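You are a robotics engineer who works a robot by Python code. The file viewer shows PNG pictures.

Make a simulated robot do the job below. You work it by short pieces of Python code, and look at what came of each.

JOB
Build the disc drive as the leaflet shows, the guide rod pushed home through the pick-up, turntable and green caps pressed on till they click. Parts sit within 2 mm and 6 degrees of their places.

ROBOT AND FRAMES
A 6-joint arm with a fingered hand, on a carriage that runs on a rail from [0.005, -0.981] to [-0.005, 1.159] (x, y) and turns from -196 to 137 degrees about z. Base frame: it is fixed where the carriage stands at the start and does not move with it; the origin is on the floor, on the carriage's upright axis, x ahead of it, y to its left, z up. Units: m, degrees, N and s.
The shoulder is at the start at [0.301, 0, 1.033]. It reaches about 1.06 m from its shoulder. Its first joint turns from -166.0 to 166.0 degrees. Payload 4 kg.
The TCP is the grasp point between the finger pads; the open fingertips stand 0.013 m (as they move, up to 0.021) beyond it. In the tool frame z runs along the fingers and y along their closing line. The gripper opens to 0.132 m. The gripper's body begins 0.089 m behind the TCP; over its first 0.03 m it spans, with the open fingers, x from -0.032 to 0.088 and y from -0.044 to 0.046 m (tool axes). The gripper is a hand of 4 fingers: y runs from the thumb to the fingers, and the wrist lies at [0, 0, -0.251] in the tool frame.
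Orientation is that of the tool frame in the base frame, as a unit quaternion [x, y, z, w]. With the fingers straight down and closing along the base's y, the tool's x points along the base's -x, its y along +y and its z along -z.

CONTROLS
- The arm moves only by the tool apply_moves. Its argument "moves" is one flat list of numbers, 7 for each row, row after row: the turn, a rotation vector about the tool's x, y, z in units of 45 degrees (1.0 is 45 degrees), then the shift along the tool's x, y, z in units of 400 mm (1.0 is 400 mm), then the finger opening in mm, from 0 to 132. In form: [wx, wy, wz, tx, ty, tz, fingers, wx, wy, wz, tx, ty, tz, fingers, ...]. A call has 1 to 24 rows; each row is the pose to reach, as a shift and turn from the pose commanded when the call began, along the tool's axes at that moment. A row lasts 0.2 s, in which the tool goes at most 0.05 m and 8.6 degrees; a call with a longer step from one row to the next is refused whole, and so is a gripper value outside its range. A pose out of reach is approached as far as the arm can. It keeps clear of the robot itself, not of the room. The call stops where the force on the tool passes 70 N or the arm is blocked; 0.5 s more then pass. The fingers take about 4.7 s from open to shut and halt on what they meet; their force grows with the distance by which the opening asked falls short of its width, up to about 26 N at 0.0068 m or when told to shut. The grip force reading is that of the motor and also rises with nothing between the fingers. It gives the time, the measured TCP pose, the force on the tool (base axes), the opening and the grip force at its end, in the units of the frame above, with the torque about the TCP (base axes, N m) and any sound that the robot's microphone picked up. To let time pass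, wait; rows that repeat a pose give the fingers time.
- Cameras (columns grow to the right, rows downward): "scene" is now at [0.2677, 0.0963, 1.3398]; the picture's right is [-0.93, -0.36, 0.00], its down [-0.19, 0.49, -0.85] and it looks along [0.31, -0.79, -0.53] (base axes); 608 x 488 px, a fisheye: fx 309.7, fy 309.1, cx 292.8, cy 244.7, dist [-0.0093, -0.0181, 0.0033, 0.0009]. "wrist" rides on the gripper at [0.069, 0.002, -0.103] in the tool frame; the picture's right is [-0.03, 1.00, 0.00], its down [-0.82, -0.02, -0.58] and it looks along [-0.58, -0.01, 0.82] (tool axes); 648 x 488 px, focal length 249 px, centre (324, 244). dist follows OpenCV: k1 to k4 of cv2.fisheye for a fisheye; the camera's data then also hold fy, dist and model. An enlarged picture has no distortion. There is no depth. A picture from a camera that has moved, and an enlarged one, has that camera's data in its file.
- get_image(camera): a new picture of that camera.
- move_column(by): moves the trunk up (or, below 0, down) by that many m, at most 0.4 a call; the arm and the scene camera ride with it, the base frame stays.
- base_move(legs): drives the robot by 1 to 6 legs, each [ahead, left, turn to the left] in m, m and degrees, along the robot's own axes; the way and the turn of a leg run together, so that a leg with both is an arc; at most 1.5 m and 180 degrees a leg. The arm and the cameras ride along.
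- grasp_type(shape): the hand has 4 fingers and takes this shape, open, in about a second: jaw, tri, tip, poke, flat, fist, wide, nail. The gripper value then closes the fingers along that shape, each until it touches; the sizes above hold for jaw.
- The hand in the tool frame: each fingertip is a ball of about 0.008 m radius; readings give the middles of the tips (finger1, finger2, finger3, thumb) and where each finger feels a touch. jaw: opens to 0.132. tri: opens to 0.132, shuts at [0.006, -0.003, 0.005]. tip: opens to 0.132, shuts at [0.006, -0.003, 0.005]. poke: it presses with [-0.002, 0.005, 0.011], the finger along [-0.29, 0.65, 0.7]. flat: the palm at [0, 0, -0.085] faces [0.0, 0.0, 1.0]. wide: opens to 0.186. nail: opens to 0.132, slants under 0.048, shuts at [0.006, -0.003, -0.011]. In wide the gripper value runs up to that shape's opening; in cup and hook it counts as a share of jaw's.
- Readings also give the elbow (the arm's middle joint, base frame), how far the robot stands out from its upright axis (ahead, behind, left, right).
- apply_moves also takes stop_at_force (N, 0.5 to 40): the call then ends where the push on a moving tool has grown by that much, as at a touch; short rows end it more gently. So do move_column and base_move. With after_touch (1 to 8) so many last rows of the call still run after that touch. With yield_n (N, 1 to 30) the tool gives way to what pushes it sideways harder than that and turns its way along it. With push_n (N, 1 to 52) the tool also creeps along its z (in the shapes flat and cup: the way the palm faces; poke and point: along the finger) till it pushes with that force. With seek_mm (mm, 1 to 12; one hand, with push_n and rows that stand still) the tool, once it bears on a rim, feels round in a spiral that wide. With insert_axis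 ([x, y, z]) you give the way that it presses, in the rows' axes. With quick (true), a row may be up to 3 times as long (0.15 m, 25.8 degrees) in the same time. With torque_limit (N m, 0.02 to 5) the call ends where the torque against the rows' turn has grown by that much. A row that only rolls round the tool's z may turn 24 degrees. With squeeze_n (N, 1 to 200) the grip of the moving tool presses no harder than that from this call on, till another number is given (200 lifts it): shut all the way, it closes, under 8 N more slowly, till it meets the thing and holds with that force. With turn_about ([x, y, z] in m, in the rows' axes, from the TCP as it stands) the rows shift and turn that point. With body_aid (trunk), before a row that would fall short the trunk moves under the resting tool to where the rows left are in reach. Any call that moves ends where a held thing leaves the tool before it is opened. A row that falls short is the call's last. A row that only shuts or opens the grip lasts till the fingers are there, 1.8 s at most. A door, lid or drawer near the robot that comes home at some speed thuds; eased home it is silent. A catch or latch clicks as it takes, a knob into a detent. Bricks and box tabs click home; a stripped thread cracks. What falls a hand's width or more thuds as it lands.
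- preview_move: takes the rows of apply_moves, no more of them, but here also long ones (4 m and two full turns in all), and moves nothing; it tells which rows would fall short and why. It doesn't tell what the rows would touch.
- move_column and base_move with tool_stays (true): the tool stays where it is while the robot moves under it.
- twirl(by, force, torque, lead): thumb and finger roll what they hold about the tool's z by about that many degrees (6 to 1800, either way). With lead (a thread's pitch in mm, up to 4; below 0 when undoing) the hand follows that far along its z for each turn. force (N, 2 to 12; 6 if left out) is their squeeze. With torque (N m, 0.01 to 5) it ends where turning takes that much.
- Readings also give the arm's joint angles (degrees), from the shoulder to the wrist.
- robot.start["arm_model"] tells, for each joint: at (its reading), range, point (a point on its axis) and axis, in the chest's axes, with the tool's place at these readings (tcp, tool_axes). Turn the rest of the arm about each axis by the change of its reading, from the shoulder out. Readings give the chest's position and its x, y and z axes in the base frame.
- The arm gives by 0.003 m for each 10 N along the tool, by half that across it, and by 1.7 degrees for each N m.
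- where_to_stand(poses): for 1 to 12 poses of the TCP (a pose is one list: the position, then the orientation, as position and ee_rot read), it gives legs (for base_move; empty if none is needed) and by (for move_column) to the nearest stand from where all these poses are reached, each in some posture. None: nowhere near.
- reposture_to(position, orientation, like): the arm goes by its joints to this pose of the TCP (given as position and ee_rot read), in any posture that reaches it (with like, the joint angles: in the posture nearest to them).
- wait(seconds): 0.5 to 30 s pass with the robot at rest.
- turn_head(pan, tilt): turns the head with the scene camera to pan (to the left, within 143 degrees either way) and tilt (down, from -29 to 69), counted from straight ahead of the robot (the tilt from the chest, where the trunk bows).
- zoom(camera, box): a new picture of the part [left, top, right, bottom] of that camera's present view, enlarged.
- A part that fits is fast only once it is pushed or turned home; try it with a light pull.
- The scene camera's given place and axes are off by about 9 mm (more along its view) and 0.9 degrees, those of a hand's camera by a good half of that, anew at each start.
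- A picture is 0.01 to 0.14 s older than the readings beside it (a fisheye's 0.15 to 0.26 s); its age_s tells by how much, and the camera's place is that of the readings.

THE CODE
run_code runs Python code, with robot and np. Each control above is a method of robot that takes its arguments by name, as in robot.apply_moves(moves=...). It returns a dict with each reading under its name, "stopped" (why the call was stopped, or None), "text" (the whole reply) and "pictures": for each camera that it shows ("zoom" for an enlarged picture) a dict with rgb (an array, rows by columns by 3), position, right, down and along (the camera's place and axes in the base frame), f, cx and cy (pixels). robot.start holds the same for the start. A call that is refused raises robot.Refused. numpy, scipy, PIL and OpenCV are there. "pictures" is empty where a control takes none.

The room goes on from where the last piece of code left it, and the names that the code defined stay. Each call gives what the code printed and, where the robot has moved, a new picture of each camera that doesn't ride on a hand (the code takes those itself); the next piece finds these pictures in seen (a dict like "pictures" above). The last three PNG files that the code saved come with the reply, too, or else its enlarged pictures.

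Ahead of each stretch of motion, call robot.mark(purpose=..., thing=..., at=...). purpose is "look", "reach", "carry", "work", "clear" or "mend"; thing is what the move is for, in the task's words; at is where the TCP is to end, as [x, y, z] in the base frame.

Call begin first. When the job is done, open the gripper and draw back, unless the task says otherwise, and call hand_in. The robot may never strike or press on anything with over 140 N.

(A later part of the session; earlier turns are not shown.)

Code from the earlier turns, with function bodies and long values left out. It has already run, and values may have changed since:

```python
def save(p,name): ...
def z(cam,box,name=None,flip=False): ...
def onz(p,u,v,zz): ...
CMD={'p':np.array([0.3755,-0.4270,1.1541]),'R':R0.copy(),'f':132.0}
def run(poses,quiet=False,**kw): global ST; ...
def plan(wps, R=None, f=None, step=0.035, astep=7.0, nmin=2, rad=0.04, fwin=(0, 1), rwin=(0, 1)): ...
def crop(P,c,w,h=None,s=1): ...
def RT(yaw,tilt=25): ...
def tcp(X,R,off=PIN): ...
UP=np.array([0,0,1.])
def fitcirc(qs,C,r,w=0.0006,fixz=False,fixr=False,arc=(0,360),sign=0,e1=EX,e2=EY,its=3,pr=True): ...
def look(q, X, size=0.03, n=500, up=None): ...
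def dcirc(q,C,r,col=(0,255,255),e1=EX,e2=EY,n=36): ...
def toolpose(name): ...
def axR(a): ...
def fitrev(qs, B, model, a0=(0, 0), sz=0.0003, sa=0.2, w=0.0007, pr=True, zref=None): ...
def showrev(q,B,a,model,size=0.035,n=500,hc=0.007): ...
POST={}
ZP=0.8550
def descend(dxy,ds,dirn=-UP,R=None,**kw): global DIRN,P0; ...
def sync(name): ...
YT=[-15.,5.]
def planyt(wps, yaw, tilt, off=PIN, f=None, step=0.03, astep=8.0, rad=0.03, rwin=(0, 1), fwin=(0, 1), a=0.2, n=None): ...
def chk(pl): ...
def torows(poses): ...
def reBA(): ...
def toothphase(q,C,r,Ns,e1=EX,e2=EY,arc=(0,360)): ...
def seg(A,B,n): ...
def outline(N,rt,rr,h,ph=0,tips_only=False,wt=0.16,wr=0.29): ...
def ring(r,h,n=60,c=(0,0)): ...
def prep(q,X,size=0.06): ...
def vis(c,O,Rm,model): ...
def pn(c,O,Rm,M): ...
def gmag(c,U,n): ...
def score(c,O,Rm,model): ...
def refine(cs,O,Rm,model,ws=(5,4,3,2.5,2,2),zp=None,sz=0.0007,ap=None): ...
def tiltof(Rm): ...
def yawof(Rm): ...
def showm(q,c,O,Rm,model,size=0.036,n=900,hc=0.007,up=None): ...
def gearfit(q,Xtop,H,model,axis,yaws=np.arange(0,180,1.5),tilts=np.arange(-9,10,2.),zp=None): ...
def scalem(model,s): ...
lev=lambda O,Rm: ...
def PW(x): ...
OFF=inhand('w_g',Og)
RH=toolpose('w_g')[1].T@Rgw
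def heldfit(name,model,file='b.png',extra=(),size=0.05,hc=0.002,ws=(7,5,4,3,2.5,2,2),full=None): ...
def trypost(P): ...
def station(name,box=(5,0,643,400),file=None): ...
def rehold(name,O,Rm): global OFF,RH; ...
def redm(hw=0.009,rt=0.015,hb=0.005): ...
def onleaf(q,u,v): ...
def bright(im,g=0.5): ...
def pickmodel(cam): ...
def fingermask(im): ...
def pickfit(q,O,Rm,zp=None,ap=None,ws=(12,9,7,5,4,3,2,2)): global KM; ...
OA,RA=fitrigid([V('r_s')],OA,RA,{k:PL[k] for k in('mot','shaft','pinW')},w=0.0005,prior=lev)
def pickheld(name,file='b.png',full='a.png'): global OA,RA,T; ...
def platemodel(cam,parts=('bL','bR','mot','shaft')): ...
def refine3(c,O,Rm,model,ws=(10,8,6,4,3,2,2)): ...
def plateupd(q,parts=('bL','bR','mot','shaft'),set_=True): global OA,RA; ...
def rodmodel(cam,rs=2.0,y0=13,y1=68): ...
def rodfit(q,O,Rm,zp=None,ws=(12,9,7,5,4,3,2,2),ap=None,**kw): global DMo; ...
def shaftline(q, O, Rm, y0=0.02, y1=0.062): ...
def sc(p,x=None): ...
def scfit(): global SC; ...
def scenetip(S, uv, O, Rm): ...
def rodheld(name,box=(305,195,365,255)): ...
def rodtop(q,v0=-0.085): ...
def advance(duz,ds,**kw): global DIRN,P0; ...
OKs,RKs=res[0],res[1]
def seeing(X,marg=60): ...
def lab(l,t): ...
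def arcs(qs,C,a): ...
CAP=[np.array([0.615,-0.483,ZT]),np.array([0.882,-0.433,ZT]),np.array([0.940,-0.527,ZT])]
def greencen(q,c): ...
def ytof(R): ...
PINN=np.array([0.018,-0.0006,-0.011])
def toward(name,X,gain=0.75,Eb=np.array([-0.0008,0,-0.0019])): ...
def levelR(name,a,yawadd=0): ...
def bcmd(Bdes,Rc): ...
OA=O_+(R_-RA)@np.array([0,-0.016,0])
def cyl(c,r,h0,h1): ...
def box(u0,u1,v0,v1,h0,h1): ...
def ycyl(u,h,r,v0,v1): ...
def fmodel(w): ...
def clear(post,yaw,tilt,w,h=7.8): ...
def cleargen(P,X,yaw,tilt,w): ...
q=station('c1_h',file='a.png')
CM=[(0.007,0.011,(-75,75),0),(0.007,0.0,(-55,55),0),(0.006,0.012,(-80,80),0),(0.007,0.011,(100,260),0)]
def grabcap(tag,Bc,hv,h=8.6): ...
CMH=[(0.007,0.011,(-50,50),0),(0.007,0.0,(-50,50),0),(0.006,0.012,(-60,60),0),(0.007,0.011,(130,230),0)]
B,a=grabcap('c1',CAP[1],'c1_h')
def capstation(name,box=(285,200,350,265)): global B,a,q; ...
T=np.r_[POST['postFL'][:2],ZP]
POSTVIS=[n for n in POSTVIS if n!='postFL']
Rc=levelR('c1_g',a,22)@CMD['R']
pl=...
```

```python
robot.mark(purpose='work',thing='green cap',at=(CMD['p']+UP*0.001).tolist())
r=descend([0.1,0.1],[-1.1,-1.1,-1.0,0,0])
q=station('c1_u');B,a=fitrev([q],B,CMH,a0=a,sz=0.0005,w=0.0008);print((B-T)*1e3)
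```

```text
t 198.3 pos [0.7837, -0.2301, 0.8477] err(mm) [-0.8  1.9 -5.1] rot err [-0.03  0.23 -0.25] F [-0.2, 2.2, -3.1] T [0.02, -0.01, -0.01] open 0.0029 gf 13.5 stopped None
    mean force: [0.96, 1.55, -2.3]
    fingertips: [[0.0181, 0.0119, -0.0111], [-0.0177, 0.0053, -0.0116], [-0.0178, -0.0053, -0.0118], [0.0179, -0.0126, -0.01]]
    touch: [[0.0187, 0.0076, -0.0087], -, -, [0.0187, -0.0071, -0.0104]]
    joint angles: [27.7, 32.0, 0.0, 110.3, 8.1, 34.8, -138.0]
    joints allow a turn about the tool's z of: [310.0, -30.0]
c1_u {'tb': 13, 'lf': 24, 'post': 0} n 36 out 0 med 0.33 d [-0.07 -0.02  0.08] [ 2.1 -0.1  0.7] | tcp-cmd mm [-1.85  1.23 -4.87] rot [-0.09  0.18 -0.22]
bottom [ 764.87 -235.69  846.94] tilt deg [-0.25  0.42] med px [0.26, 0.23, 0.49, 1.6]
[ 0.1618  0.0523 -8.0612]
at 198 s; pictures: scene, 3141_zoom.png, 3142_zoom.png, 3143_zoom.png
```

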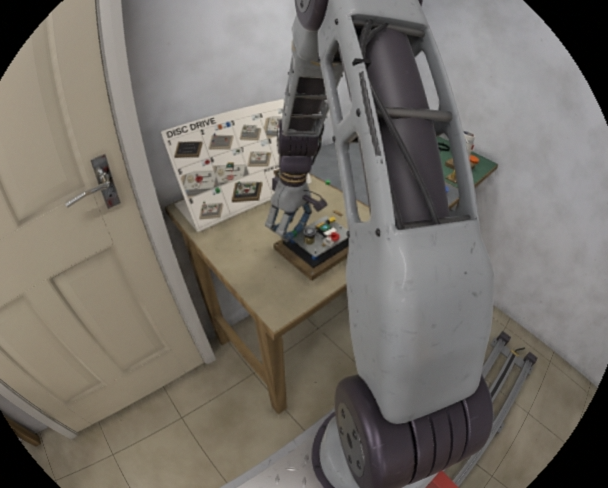

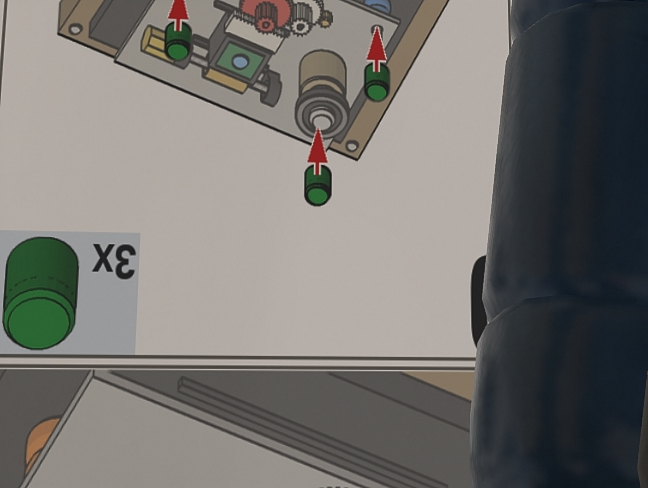

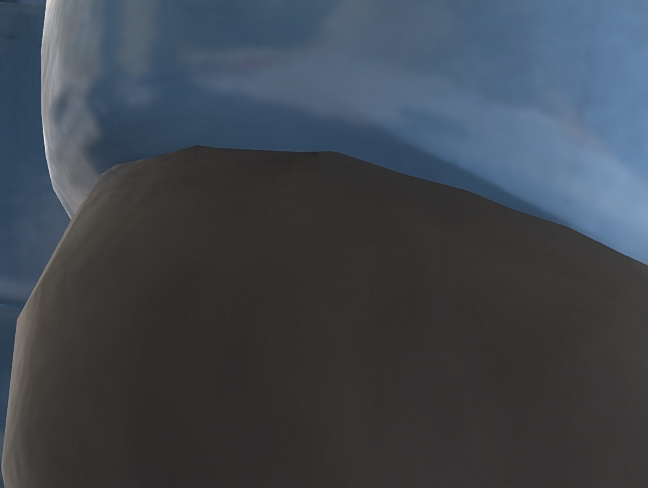

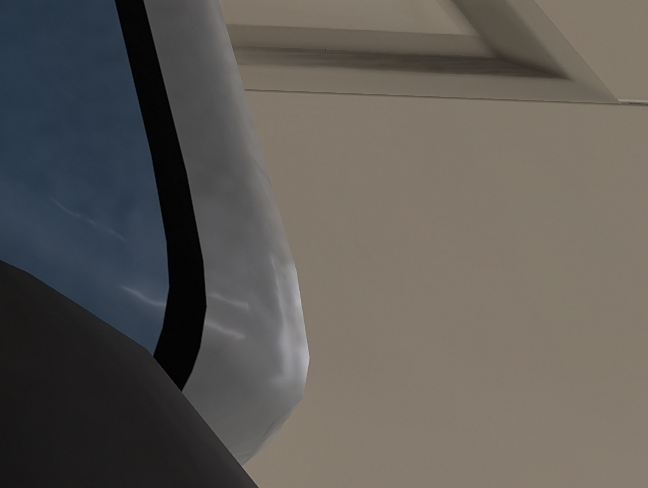

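```python
robot.mark(purpose='clear',thing='green cap',at=(CMD['p']+UP*0.04).tolist())
r=run([(CMD['p']-UP*0.0008,CMD['R'],21)],quiet=True,squeeze_n=9)
YT[:]=ytof(CMD['R']);pin0=CMD['p']+CMD['R']@PINN
EB=np.array([-0.0012,0.0016,-0.0034])
pl=planyt([pin0+UP*0.058,CAP[0]+UP*0.08+np.array([0.012,0.02,0]),CAP[0]+UP*0.027-EB],-80,4,off=PINN,f=25,rwin=(0.15,0.95),fwin=(0.1,0.4),rad=0.025)
chk(pl)
robot.mark(purpose='reach',thing='green cap',at=tcp(CAP[0]+UP*0.009,RT(-80,4),PINN).tolist())
r=run(pl);YT[:]=[-80,4]
q=station('c0_h',file='a.png')
B,a=fitrev([q],CAP[0],CM,sz=0.0001);p,R=toolpose('c0_h');print('pinch-B',(p+R@PINN-B)*1e3)
save(crop(z('scene',[290,195,360,265]),(304,304),608,608,2),'c.png')
```

```text
rows 19 max step mm 27.95398186862792 deg 7.731981002155936
q end [ 56.5  40.2  -0.   98.5  -2.6  37.7 -64.5   0. ] max dq [2.7 2.  0.  1.8 0.7 2.2 6.4 0. ] min [  27.5   26.3   -0.    98.5   -2.6   34.2 -136.8    0. ] max [ 56.5  40.2  -0.  110.6   6.6  40.7 -64.4   0. ]
every row is in reach
fingertips at the last pose, as now bent (base frame): [[0.639, -0.479, 0.83], [0.644, -0.514, 0.833], [0.609, -0.521, 0.833], [0.601, -0.486, 0.829]]
t 204.1 pos [0.6242, -0.5026, 0.8196] err(mm) [-1.3 -0.4 -5.1] rot err [ 0.02 -0.06 -0.09] F [0.1, -1.0, 0.2] T [0.02, -0.03, -0.02] open 0.0242 gf 0.1 stopped None
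    fingertips: [[0.0174, 0.0195, -0.0104], [-0.0192, 0.0199, -0.0113], [-0.0178, -0.0197, -0.0116], [0.0183, -0.0205, -0.0104]]
    joint angles: [56.6, 40.4, 0.0, 99.0, -2.6, 37.0, -64.4]
    joints allow a turn about the tool's z of: [230.0, -100.0]
c0_h {'tb': 5, 'post': 0} n 5 out 0 med 0.78 d [-0.09 -0.09  0.09] [0.4 0.6 0.9] | tcp-cmd mm [-2.21  0.16 -4.28] rot [-0.09  0.02 -0.1 ]
bottom [ 620.45 -482.25  804.04] tilt deg [0.09 0.03] med px [0.19, 0.17, 0.38, 0.2]
pinch-B [-0.9656 -1.3932 26.1046]
at 204 s; pictures: scene, a.png, c.png
```

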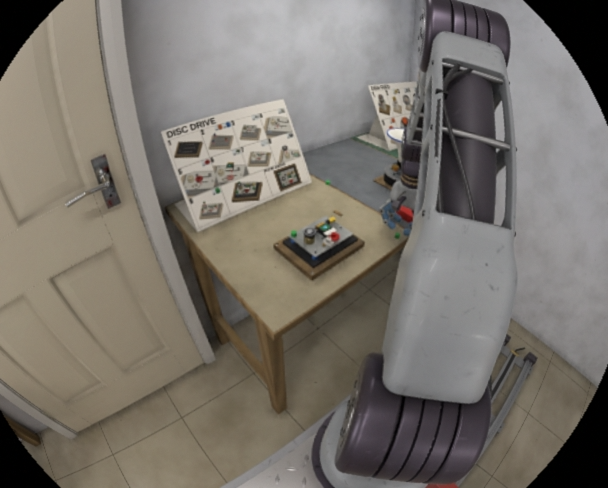

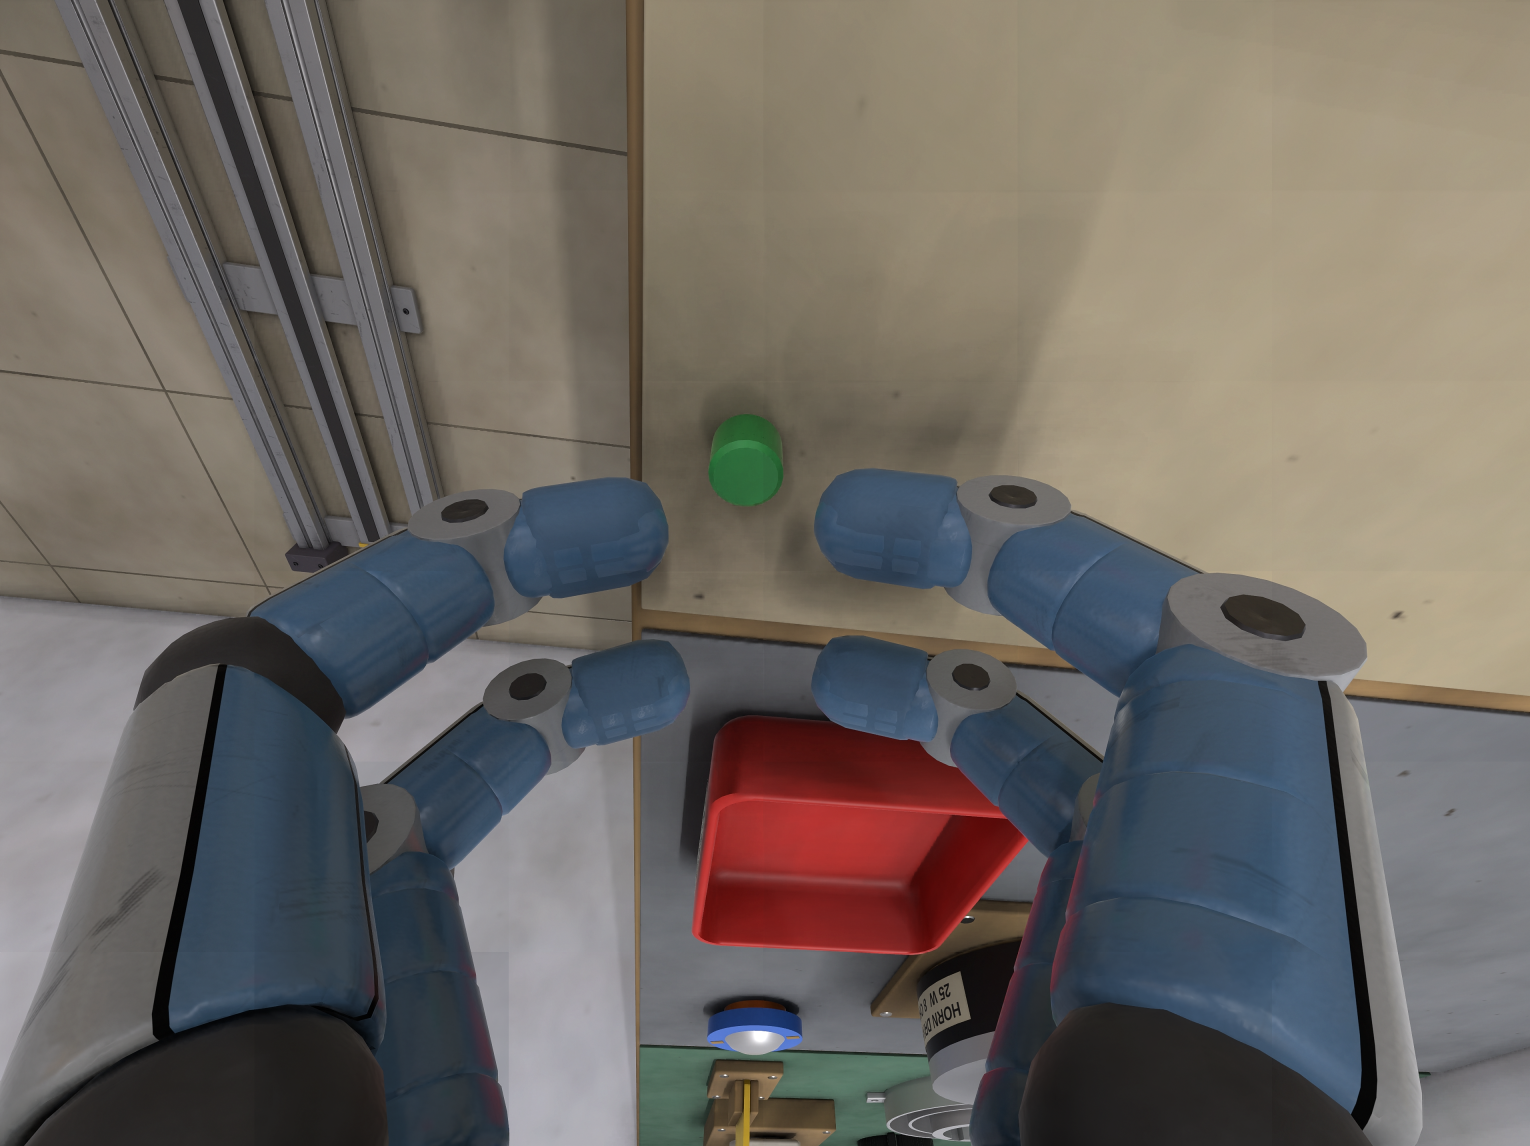

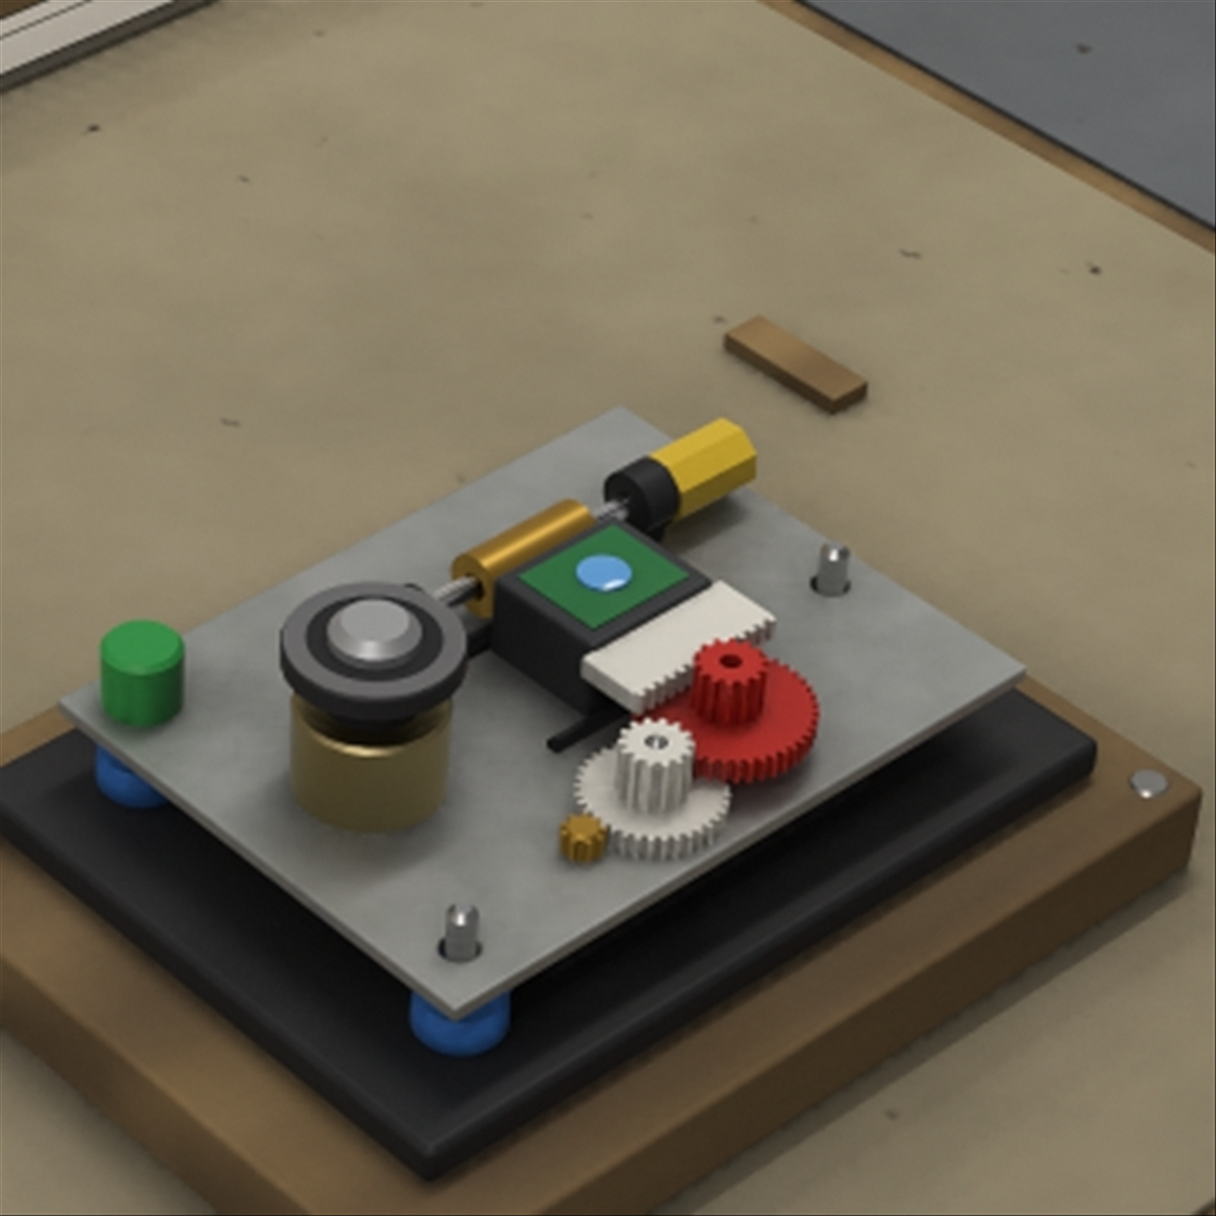

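```python
CAP[0]=B.copy();B,a=grabcap('c0',CAP[0],'c0_h',h=9.0)
postR=(RA.T@(POST['postR']-OA))[:2]*1e3+np.array([0,0.6]);print(postR)
for y in (-126,-128,-130,-132,-134): print(y,clear(postR,y,4,12.3,8.8),'|',clear(postR,y,4,16,8.8))
```

```text
c0_g0 {'tb': 4, 'post': 0} n 4 out 0 med 0.55 d [-0.05  0.01 -0.03] [-0.2 -0.4 -1. ] | tcp-cmd mm [-2.68  0.07 -3.67] rot [-0.07  0.05  0.  ]
bottom [ 620.47 -482.29  804.06] tilt deg [0.13 0.04] med px [0.26, 0.19, 0.27, 0.3]
pinch-B [-0.6163 -0.1911 10.0924] F [0.3, 0.4, -0.6]
t 207.5 pos [0.6262, -0.4999, 0.804] err(mm) [-0.5  0.9 -3.5] rot err [ 0.02 -0.05  0.07] F [-1.4, 0.1, -0.4] T [0.0, -0.01, 0.0] open 0.0046 gf 9.2 stopped None
    fingertips: [[0.0176, 0.0124, -0.0107], [-0.0176, 0.0057, -0.0115], [-0.0183, -0.0056, -0.0111], [0.0167, -0.012, -0.0122]]
    touch: [[0.0186, 0.0067, -0.0095], -, -, [0.0177, -0.0068, -0.0102]]
    joint angles: [56.4, 41.8, 0.0, 99.4, -2.8, 35.2, -64.1]
    joints allow a turn about the tool's z of: [230.0, -100.0]
c0_g {'tb': 3, 'post': 0} n 3 out 0 med 0.31 d [-0.06 -0.04  0.03] [ 0.  -0.6 -0.5] | tcp-cmd mm [-1.99  0.66 -4.45] rot [-0.13 -0.04 -0.04]
bottom [ 621.32 -482.54  804.14] tilt deg [0.33 0.49] med px [0.33, 0.15, 0.34, 0.42]
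bottom [ 621.32 -482.53  804.16] tilt deg [0.35 0.45] med px [0.36, 0.15, 0.26, 0.24]
pinch-B [-0.436   0.7481  8.5947]
[ -11.3547 -111.2134]
-126 hd -0.8 rack 3.5 | hd -0.8 rg 3.0
-128 hd -0.1 rack 2.5 | hd -0.1 rg 2.1
-130 hd 0.6 rack 1.5 | hd 0.6 rg 1.3
-132 rack 0.5 hd 1.3 | rack 0.6 rg 0.6
-134 rack -0.5 rg 1.3 | rack -0.4 rg 0.1
at 208 s; pictures: scene, a.png
```

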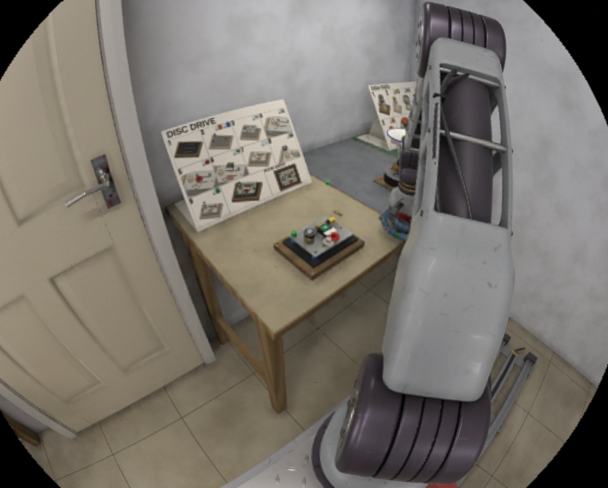

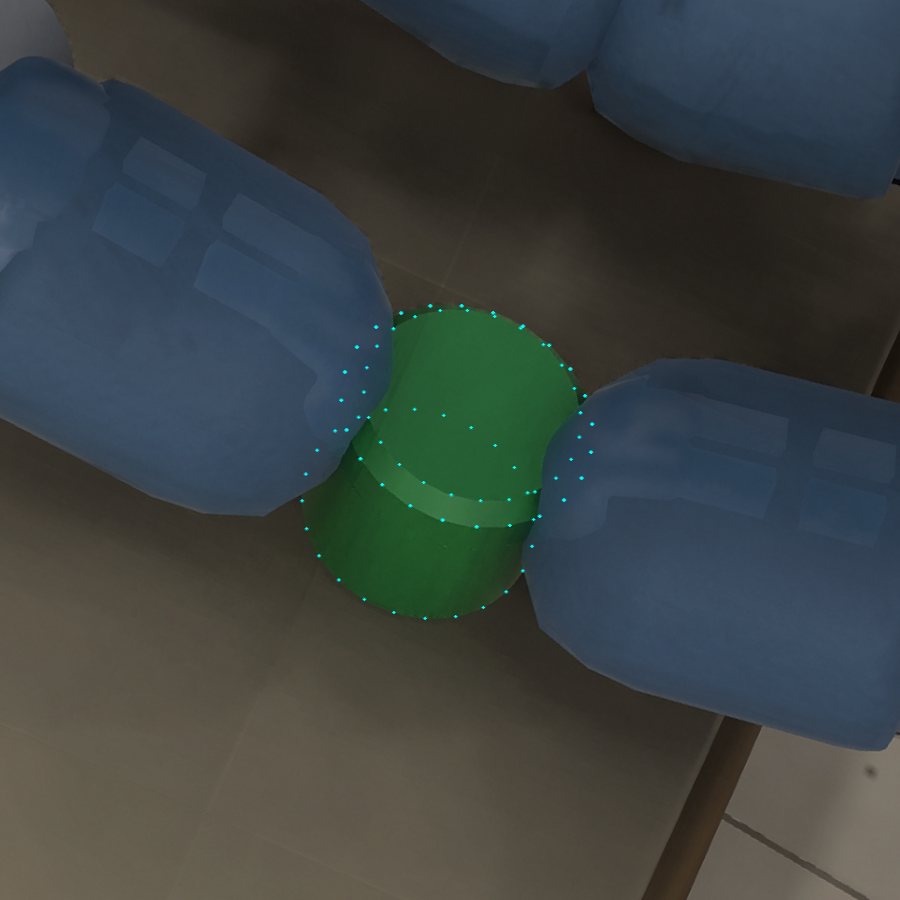

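```python
T=np.r_[POST['postR'][:2],ZP];POSTVIS=['postNL']
def capstation(name,box=(285,200,350,265)):
    global B,a,q
    q=station(name,file='a.png');sync(name);p,R=toolpose(name);Rp=R@RH;a0=np.array([-Rp[1,2],Rp[0,2]])
    B,a=fitrev([q],p+R@OFF,CMH,a0=a0,sz=0.0003,w=0.0009,pr=False);B,a=fitrev([q],B,CMH,a0=a,sz=0.0003,w=0.0005,zref=(p+R@OFF)[2])
    print('to target',((B-T)*1e3).round(2),'pred',((p+R@OFF-T)*1e3).round(2))
    l=look(q,B,0.09,1200,UP)
    for r_,h,_,_ in CMH: dcirc(l,B+axR(a)[:,2]*h,r_,n=24)
    for h in (-0.0013,-0.0079): dcirc(l,T+UP*h,0.0025,(255,255,0),n=16)
    save(l,'b.png');save(crop(z('scene',list(box)),(304,304),608,608,2),'c.png');return l
Rc=levelR('c0_g',a,-51)@CMD['R'];E0=np.array([-0.0018,0.0010,-0.0038])
pl=plan([CMD['p']+UP*0.06,bcmd(T+UP*0.025,Rc),bcmd(T+UP*0.0095,Rc)],R=Rc,step=0.022,rwin=(0.2,0.9),rad=0.03)
chk(pl)
robot.mark(purpose='carry',thing='green cap',at=bcmd(T-UP*0.008,Rc).tolist())
r=run(pl);l=capstation('c0_p',(300,195,365,260))
```

```text
rows 15 max step mm 19.479306198371642 deg 6.476573102325085
q end [ 39.9  32.2   0.  105.9  -6.7  41.8   6.1   0. ] max dq [2.1 1.8 0.  1.3 0.7 1.9 9.  0. ] min [ 39.9  31.3   0.   98.3  -6.7  36.1 -64.4   0. ] max [ 56.3  41.5   0.  105.9  -2.5  43.5   6.1   0. ]
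every row is in reach
fingertips at the last pose, as now bent (base frame): [[0.724, -0.354, 0.873], [0.695, -0.377, 0.875], [0.686, -0.369, 0.875], [0.705, -0.338, 0.873]]
t 210.9 pos [0.7011, -0.3601, 0.8633] err(mm) [-3.2  1.6 -4. ] rot err [ 0.1   0.08 -0.02] F [-0.3, 0.3, 0.7] T [0.02, -0.01, 0.0] open 0.0044 gf 8.8 stopped None
    fingertips: [[0.0176, 0.0124, -0.0107], [-0.0176, 0.0057, -0.0115], [-0.0183, -0.0056, -0.0111], [0.0167, -0.012, -0.0122]]
    touch: [[0.0182, 0.007, -0.0088], -, -, [0.018, -0.0074, -0.0097]]
    joint angles: [39.9, 32.1, 0.0, 106.7, -6.8, 41.1, 6.3]
    joints allow a turn about the tool's z of: [160.0, -180.0]
c0_p {'tb': 5, 'post': 0} n 5 out 0 med 0.37 d [-0.01 -0.05 -0.02] [-0.5  0.1  1.2] | tcp-cmd mm [-3.06  1.29 -3.61] rot [ 0.04  0.14 -0.03]
bottom [ 712.87 -346.78  864.59] tilt deg [ 0.03 -0.27] med px [0.19, 0.11, 0.3, 0.2]
to target [-1.15  0.2   9.59] pred [-1.25  0.28  9.67]
at 211 s; pictures: scene, a.png, b.png, c.png
```

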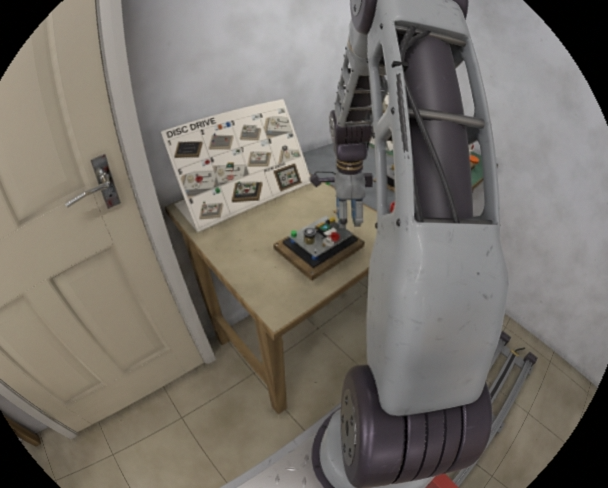

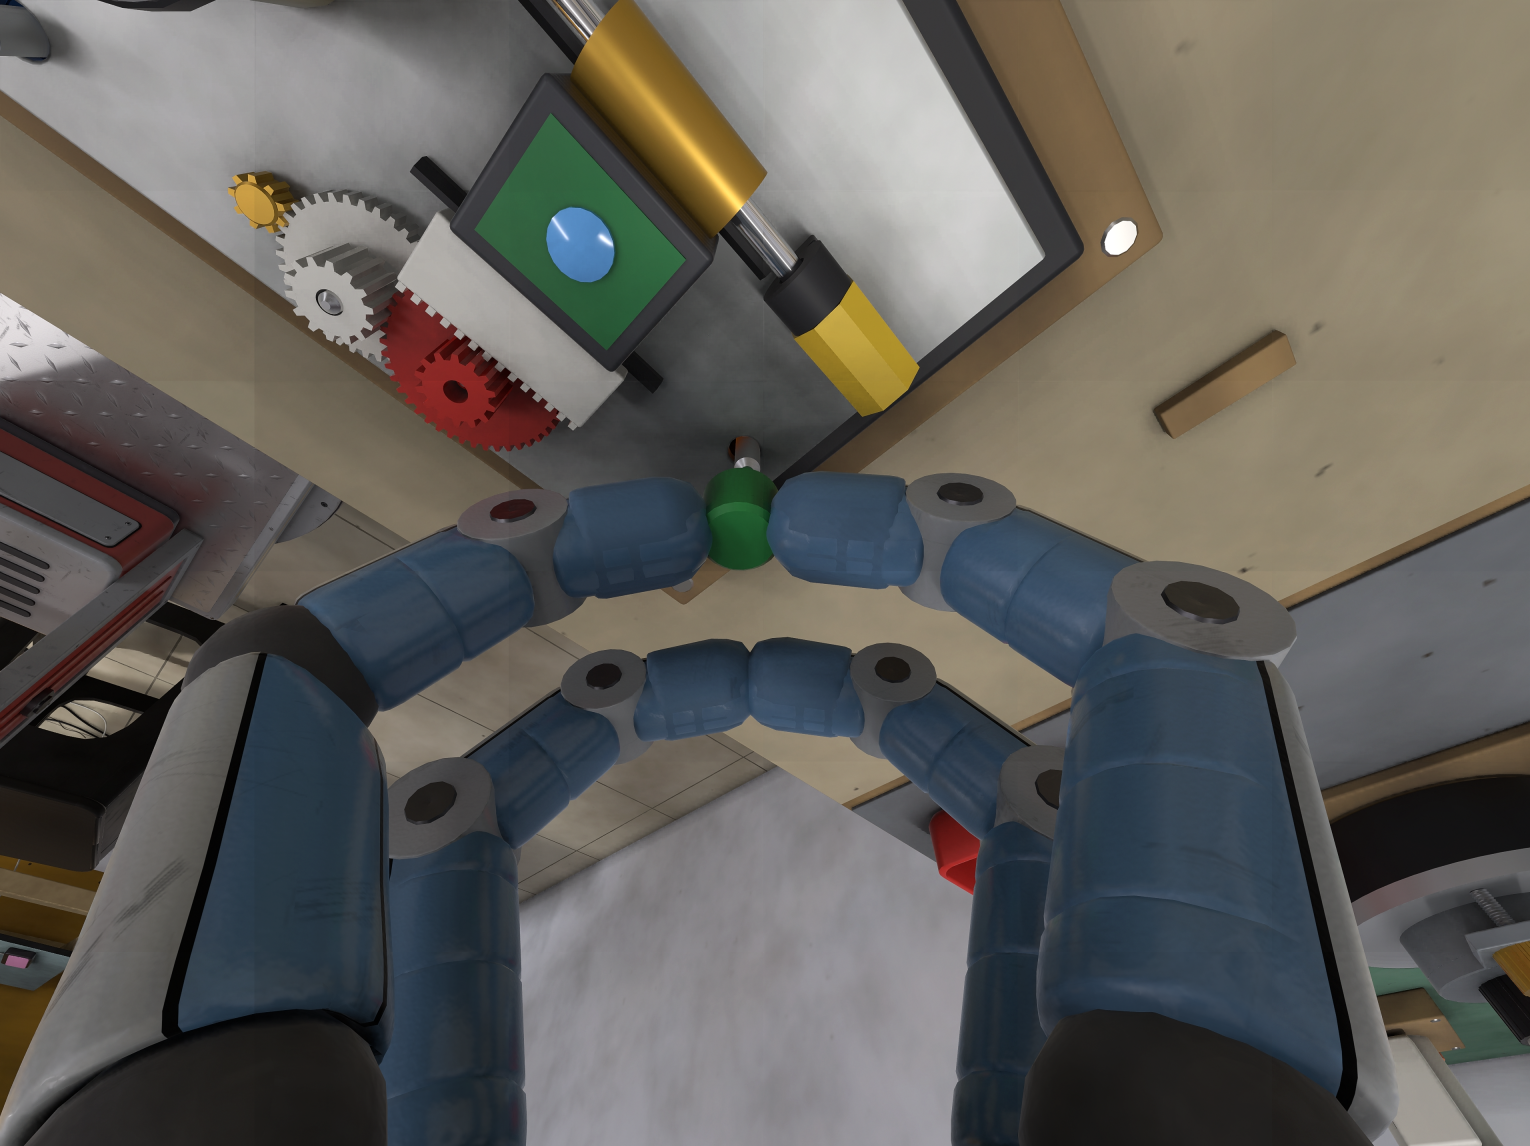

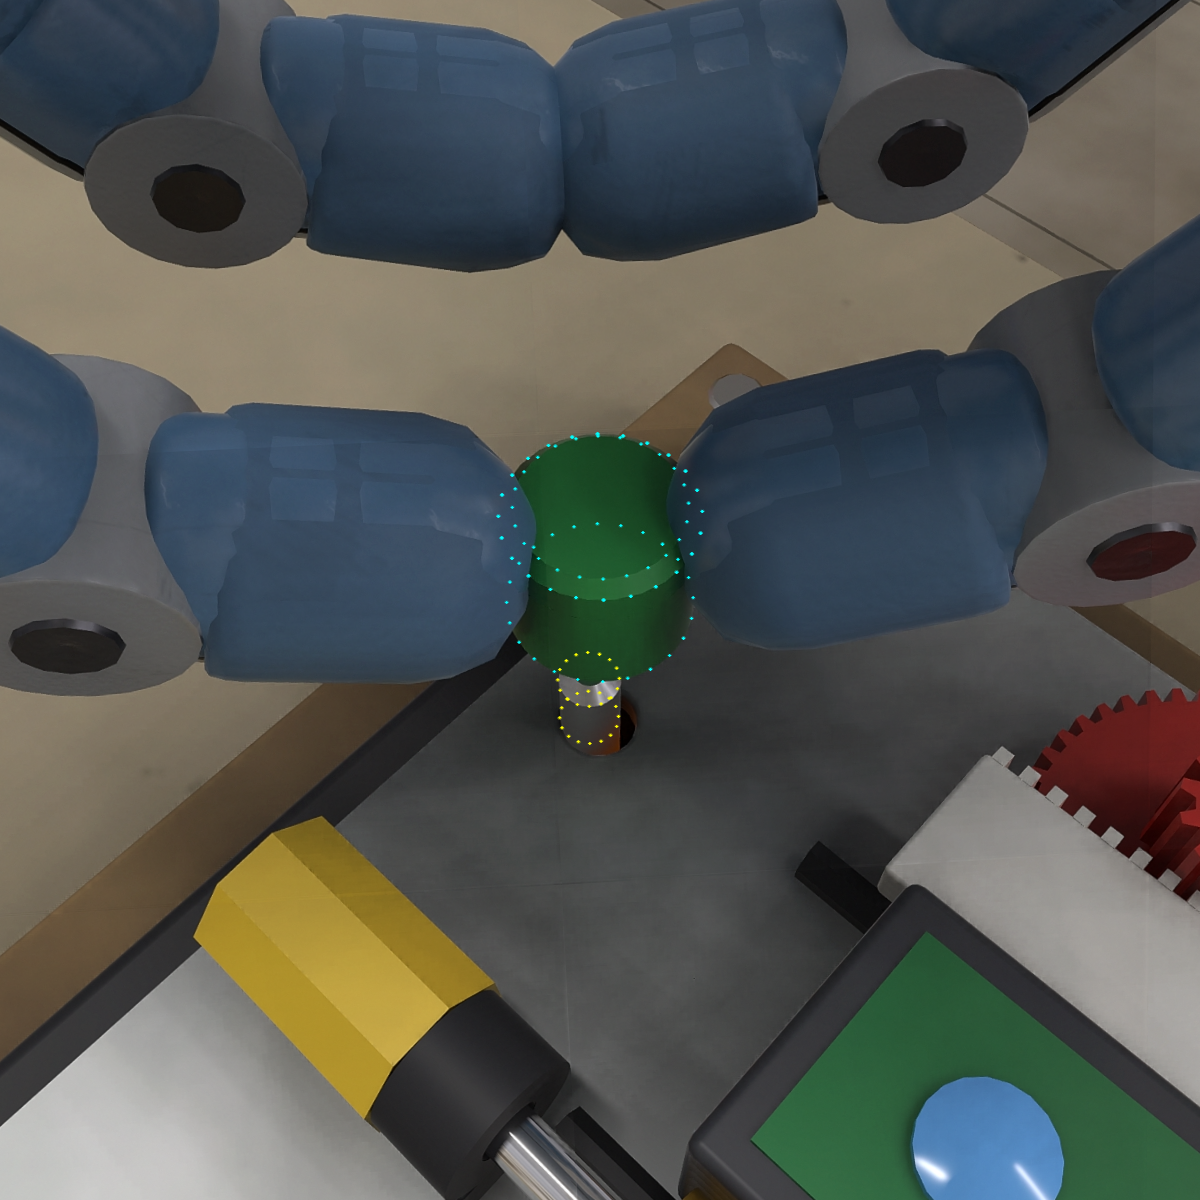

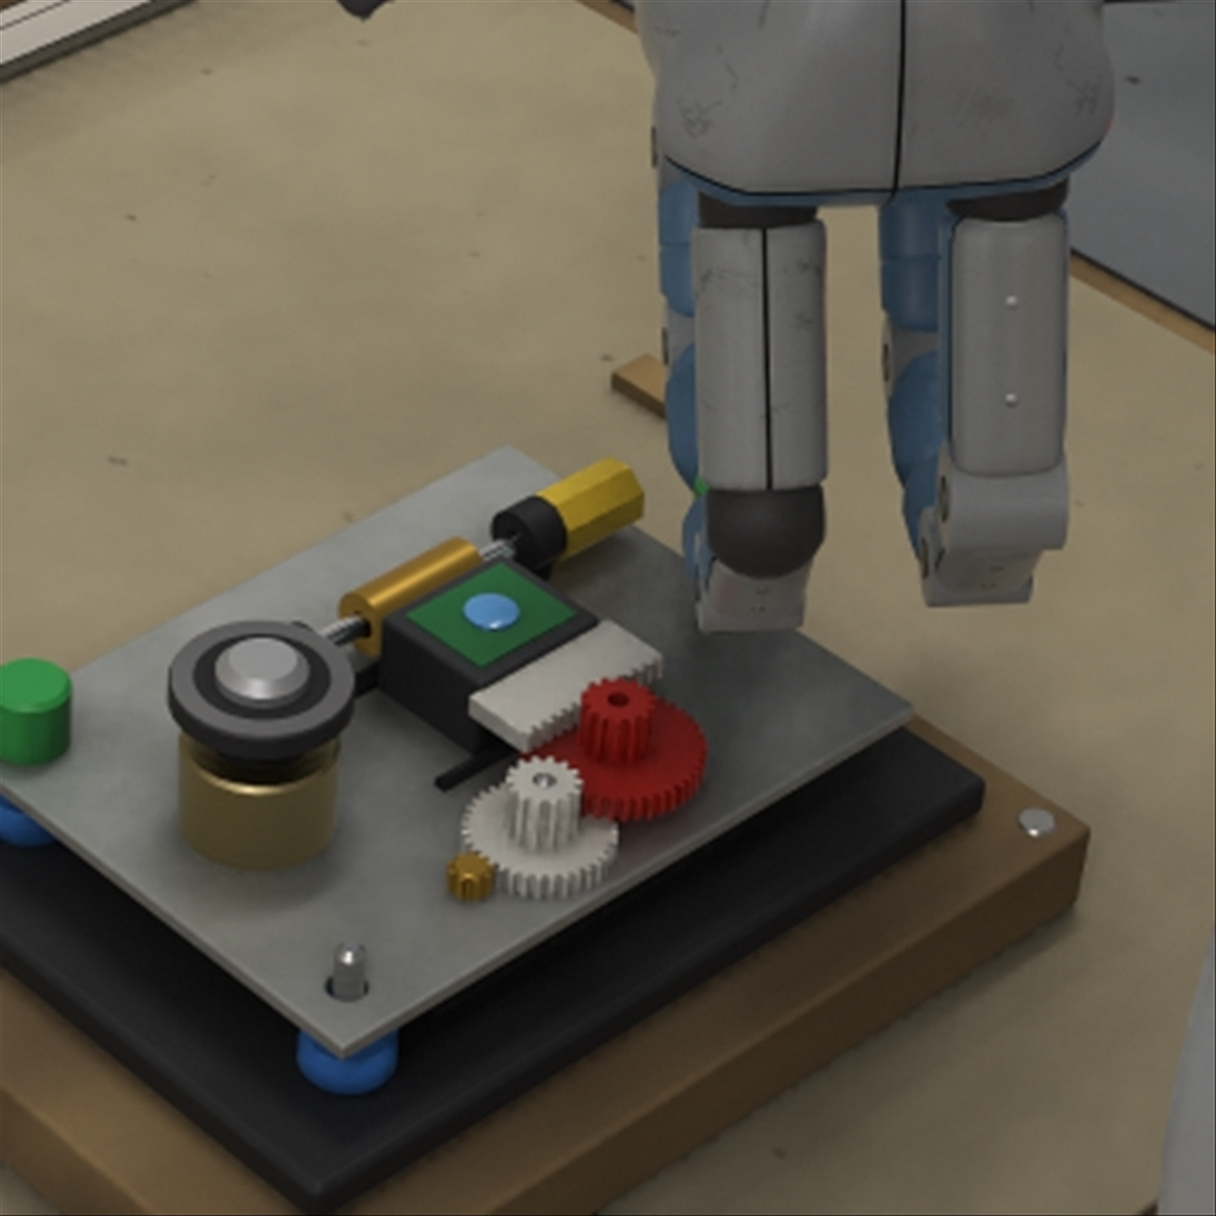

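```python
p,R=toolpose('c0_p');rehold('c0_p',B,axR(a));ps=T-UP*0.008-R@OFF
for nm,u_,h in [('handle',(322,818),12),('handle top',(273,834),15.5),('rack',(1003,747),14.6),('rack2',(992,757),14.6),('gear',(1160,688),9)]:
    X_=onz(l,*u_,0.84713+h*1e-3);print(nm,(RA.T@(X_-OA)*1e3).round(1),'tool',(R.T@(X_-ps)*1e3).round(1))
Cp,_=fitcirc([q],POST['postR'],0.00252,w=0.0004,fixz=True,fixr=True,arc=arcs([q],T,(-80,80)));print((Cp-POST['postR'])*1e3)
res=pickfit(q,OKs+np.array([0,0.0007,0]),RKs);print('pick',RA.T@(res[0]-OA)*1e3)
```

```text
handle [  12.4 -115.8   12. ] tool [ 29.5  20.4 -15.3]
handle top [  16.2 -115.7   15.5] tool [ 31.7  23.3 -18.9]
rack [-24.7 -82.8  14.6] tool [ 29.7 -29.2 -18.1]
rack2 [-23.5 -82.9  14.6] tool [ 30.4 -28.2 -18.2]
gear [-40.7 -77.5   9. ] tool [ 23.7 -44.8 -12.1]
circle [ 0.7139 -0.3469  0.8536] r mm 2.52 med px 0.12
[-0.1021  0.0553  0.    ]
pick-up [ 725.67 -302.53  847.53] [ 0.13 -0.27] 0.21 med 0.40 n 206
pick [  0.2903 -67.3631   0.3957]
at 211 s; pictures: none, as the robot has not moved
```

```python
T[:2]=Cp[:2]
r=descend((T-B)[:2]*700,[2.5,3.3,2.2])
l=capstation('c0_p2',(300,195,365,260))
```

```text
t 211.9 pos [0.7019, -0.361, 0.8559] err(mm) [-3.1  0.8 -3.4] rot err [ 0.1   0.08 -0.02] F [0.1, 0.1, 0.5] T [0.03, 0.04, -0.01] open 0.0044 gf 8.8 stopped None
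    fingertips: [[0.0176, 0.0124, -0.0107], [-0.0176, 0.0057, -0.0115], [-0.0183, -0.0056, -0.0111], [0.0167, -0.012, -0.0122]]
    touch: [[0.0178, 0.0061, -0.0095], -, -, [0.018, -0.0069, -0.0101]]
    joint angles: [39.9, 33.0, 0.0, 106.7, -6.9, 40.3, 6.4]
    joints allow a turn about the tool's z of: [160.0, -180.0]
c0_p2 {'tb': 4, 'post': 0} n 4 out 0 med 0.54 d [ 0.06 -0.01  0.01] [ 0.3 -1.1  0.2] | tcp-cmd mm [-2.87  0.58 -3.68] rot [0.06 0.17 0.01]
bottom [ 713.78 -347.55  856.54] tilt deg [ 0.15 -0.24] med px [0.18, 0.15, 0.41, 0.38]
to target [-0.13 -0.63  1.54] pred [-0.13 -0.66  1.52]
at 212 s; pictures: scene, a.png, b.png, c.png
```

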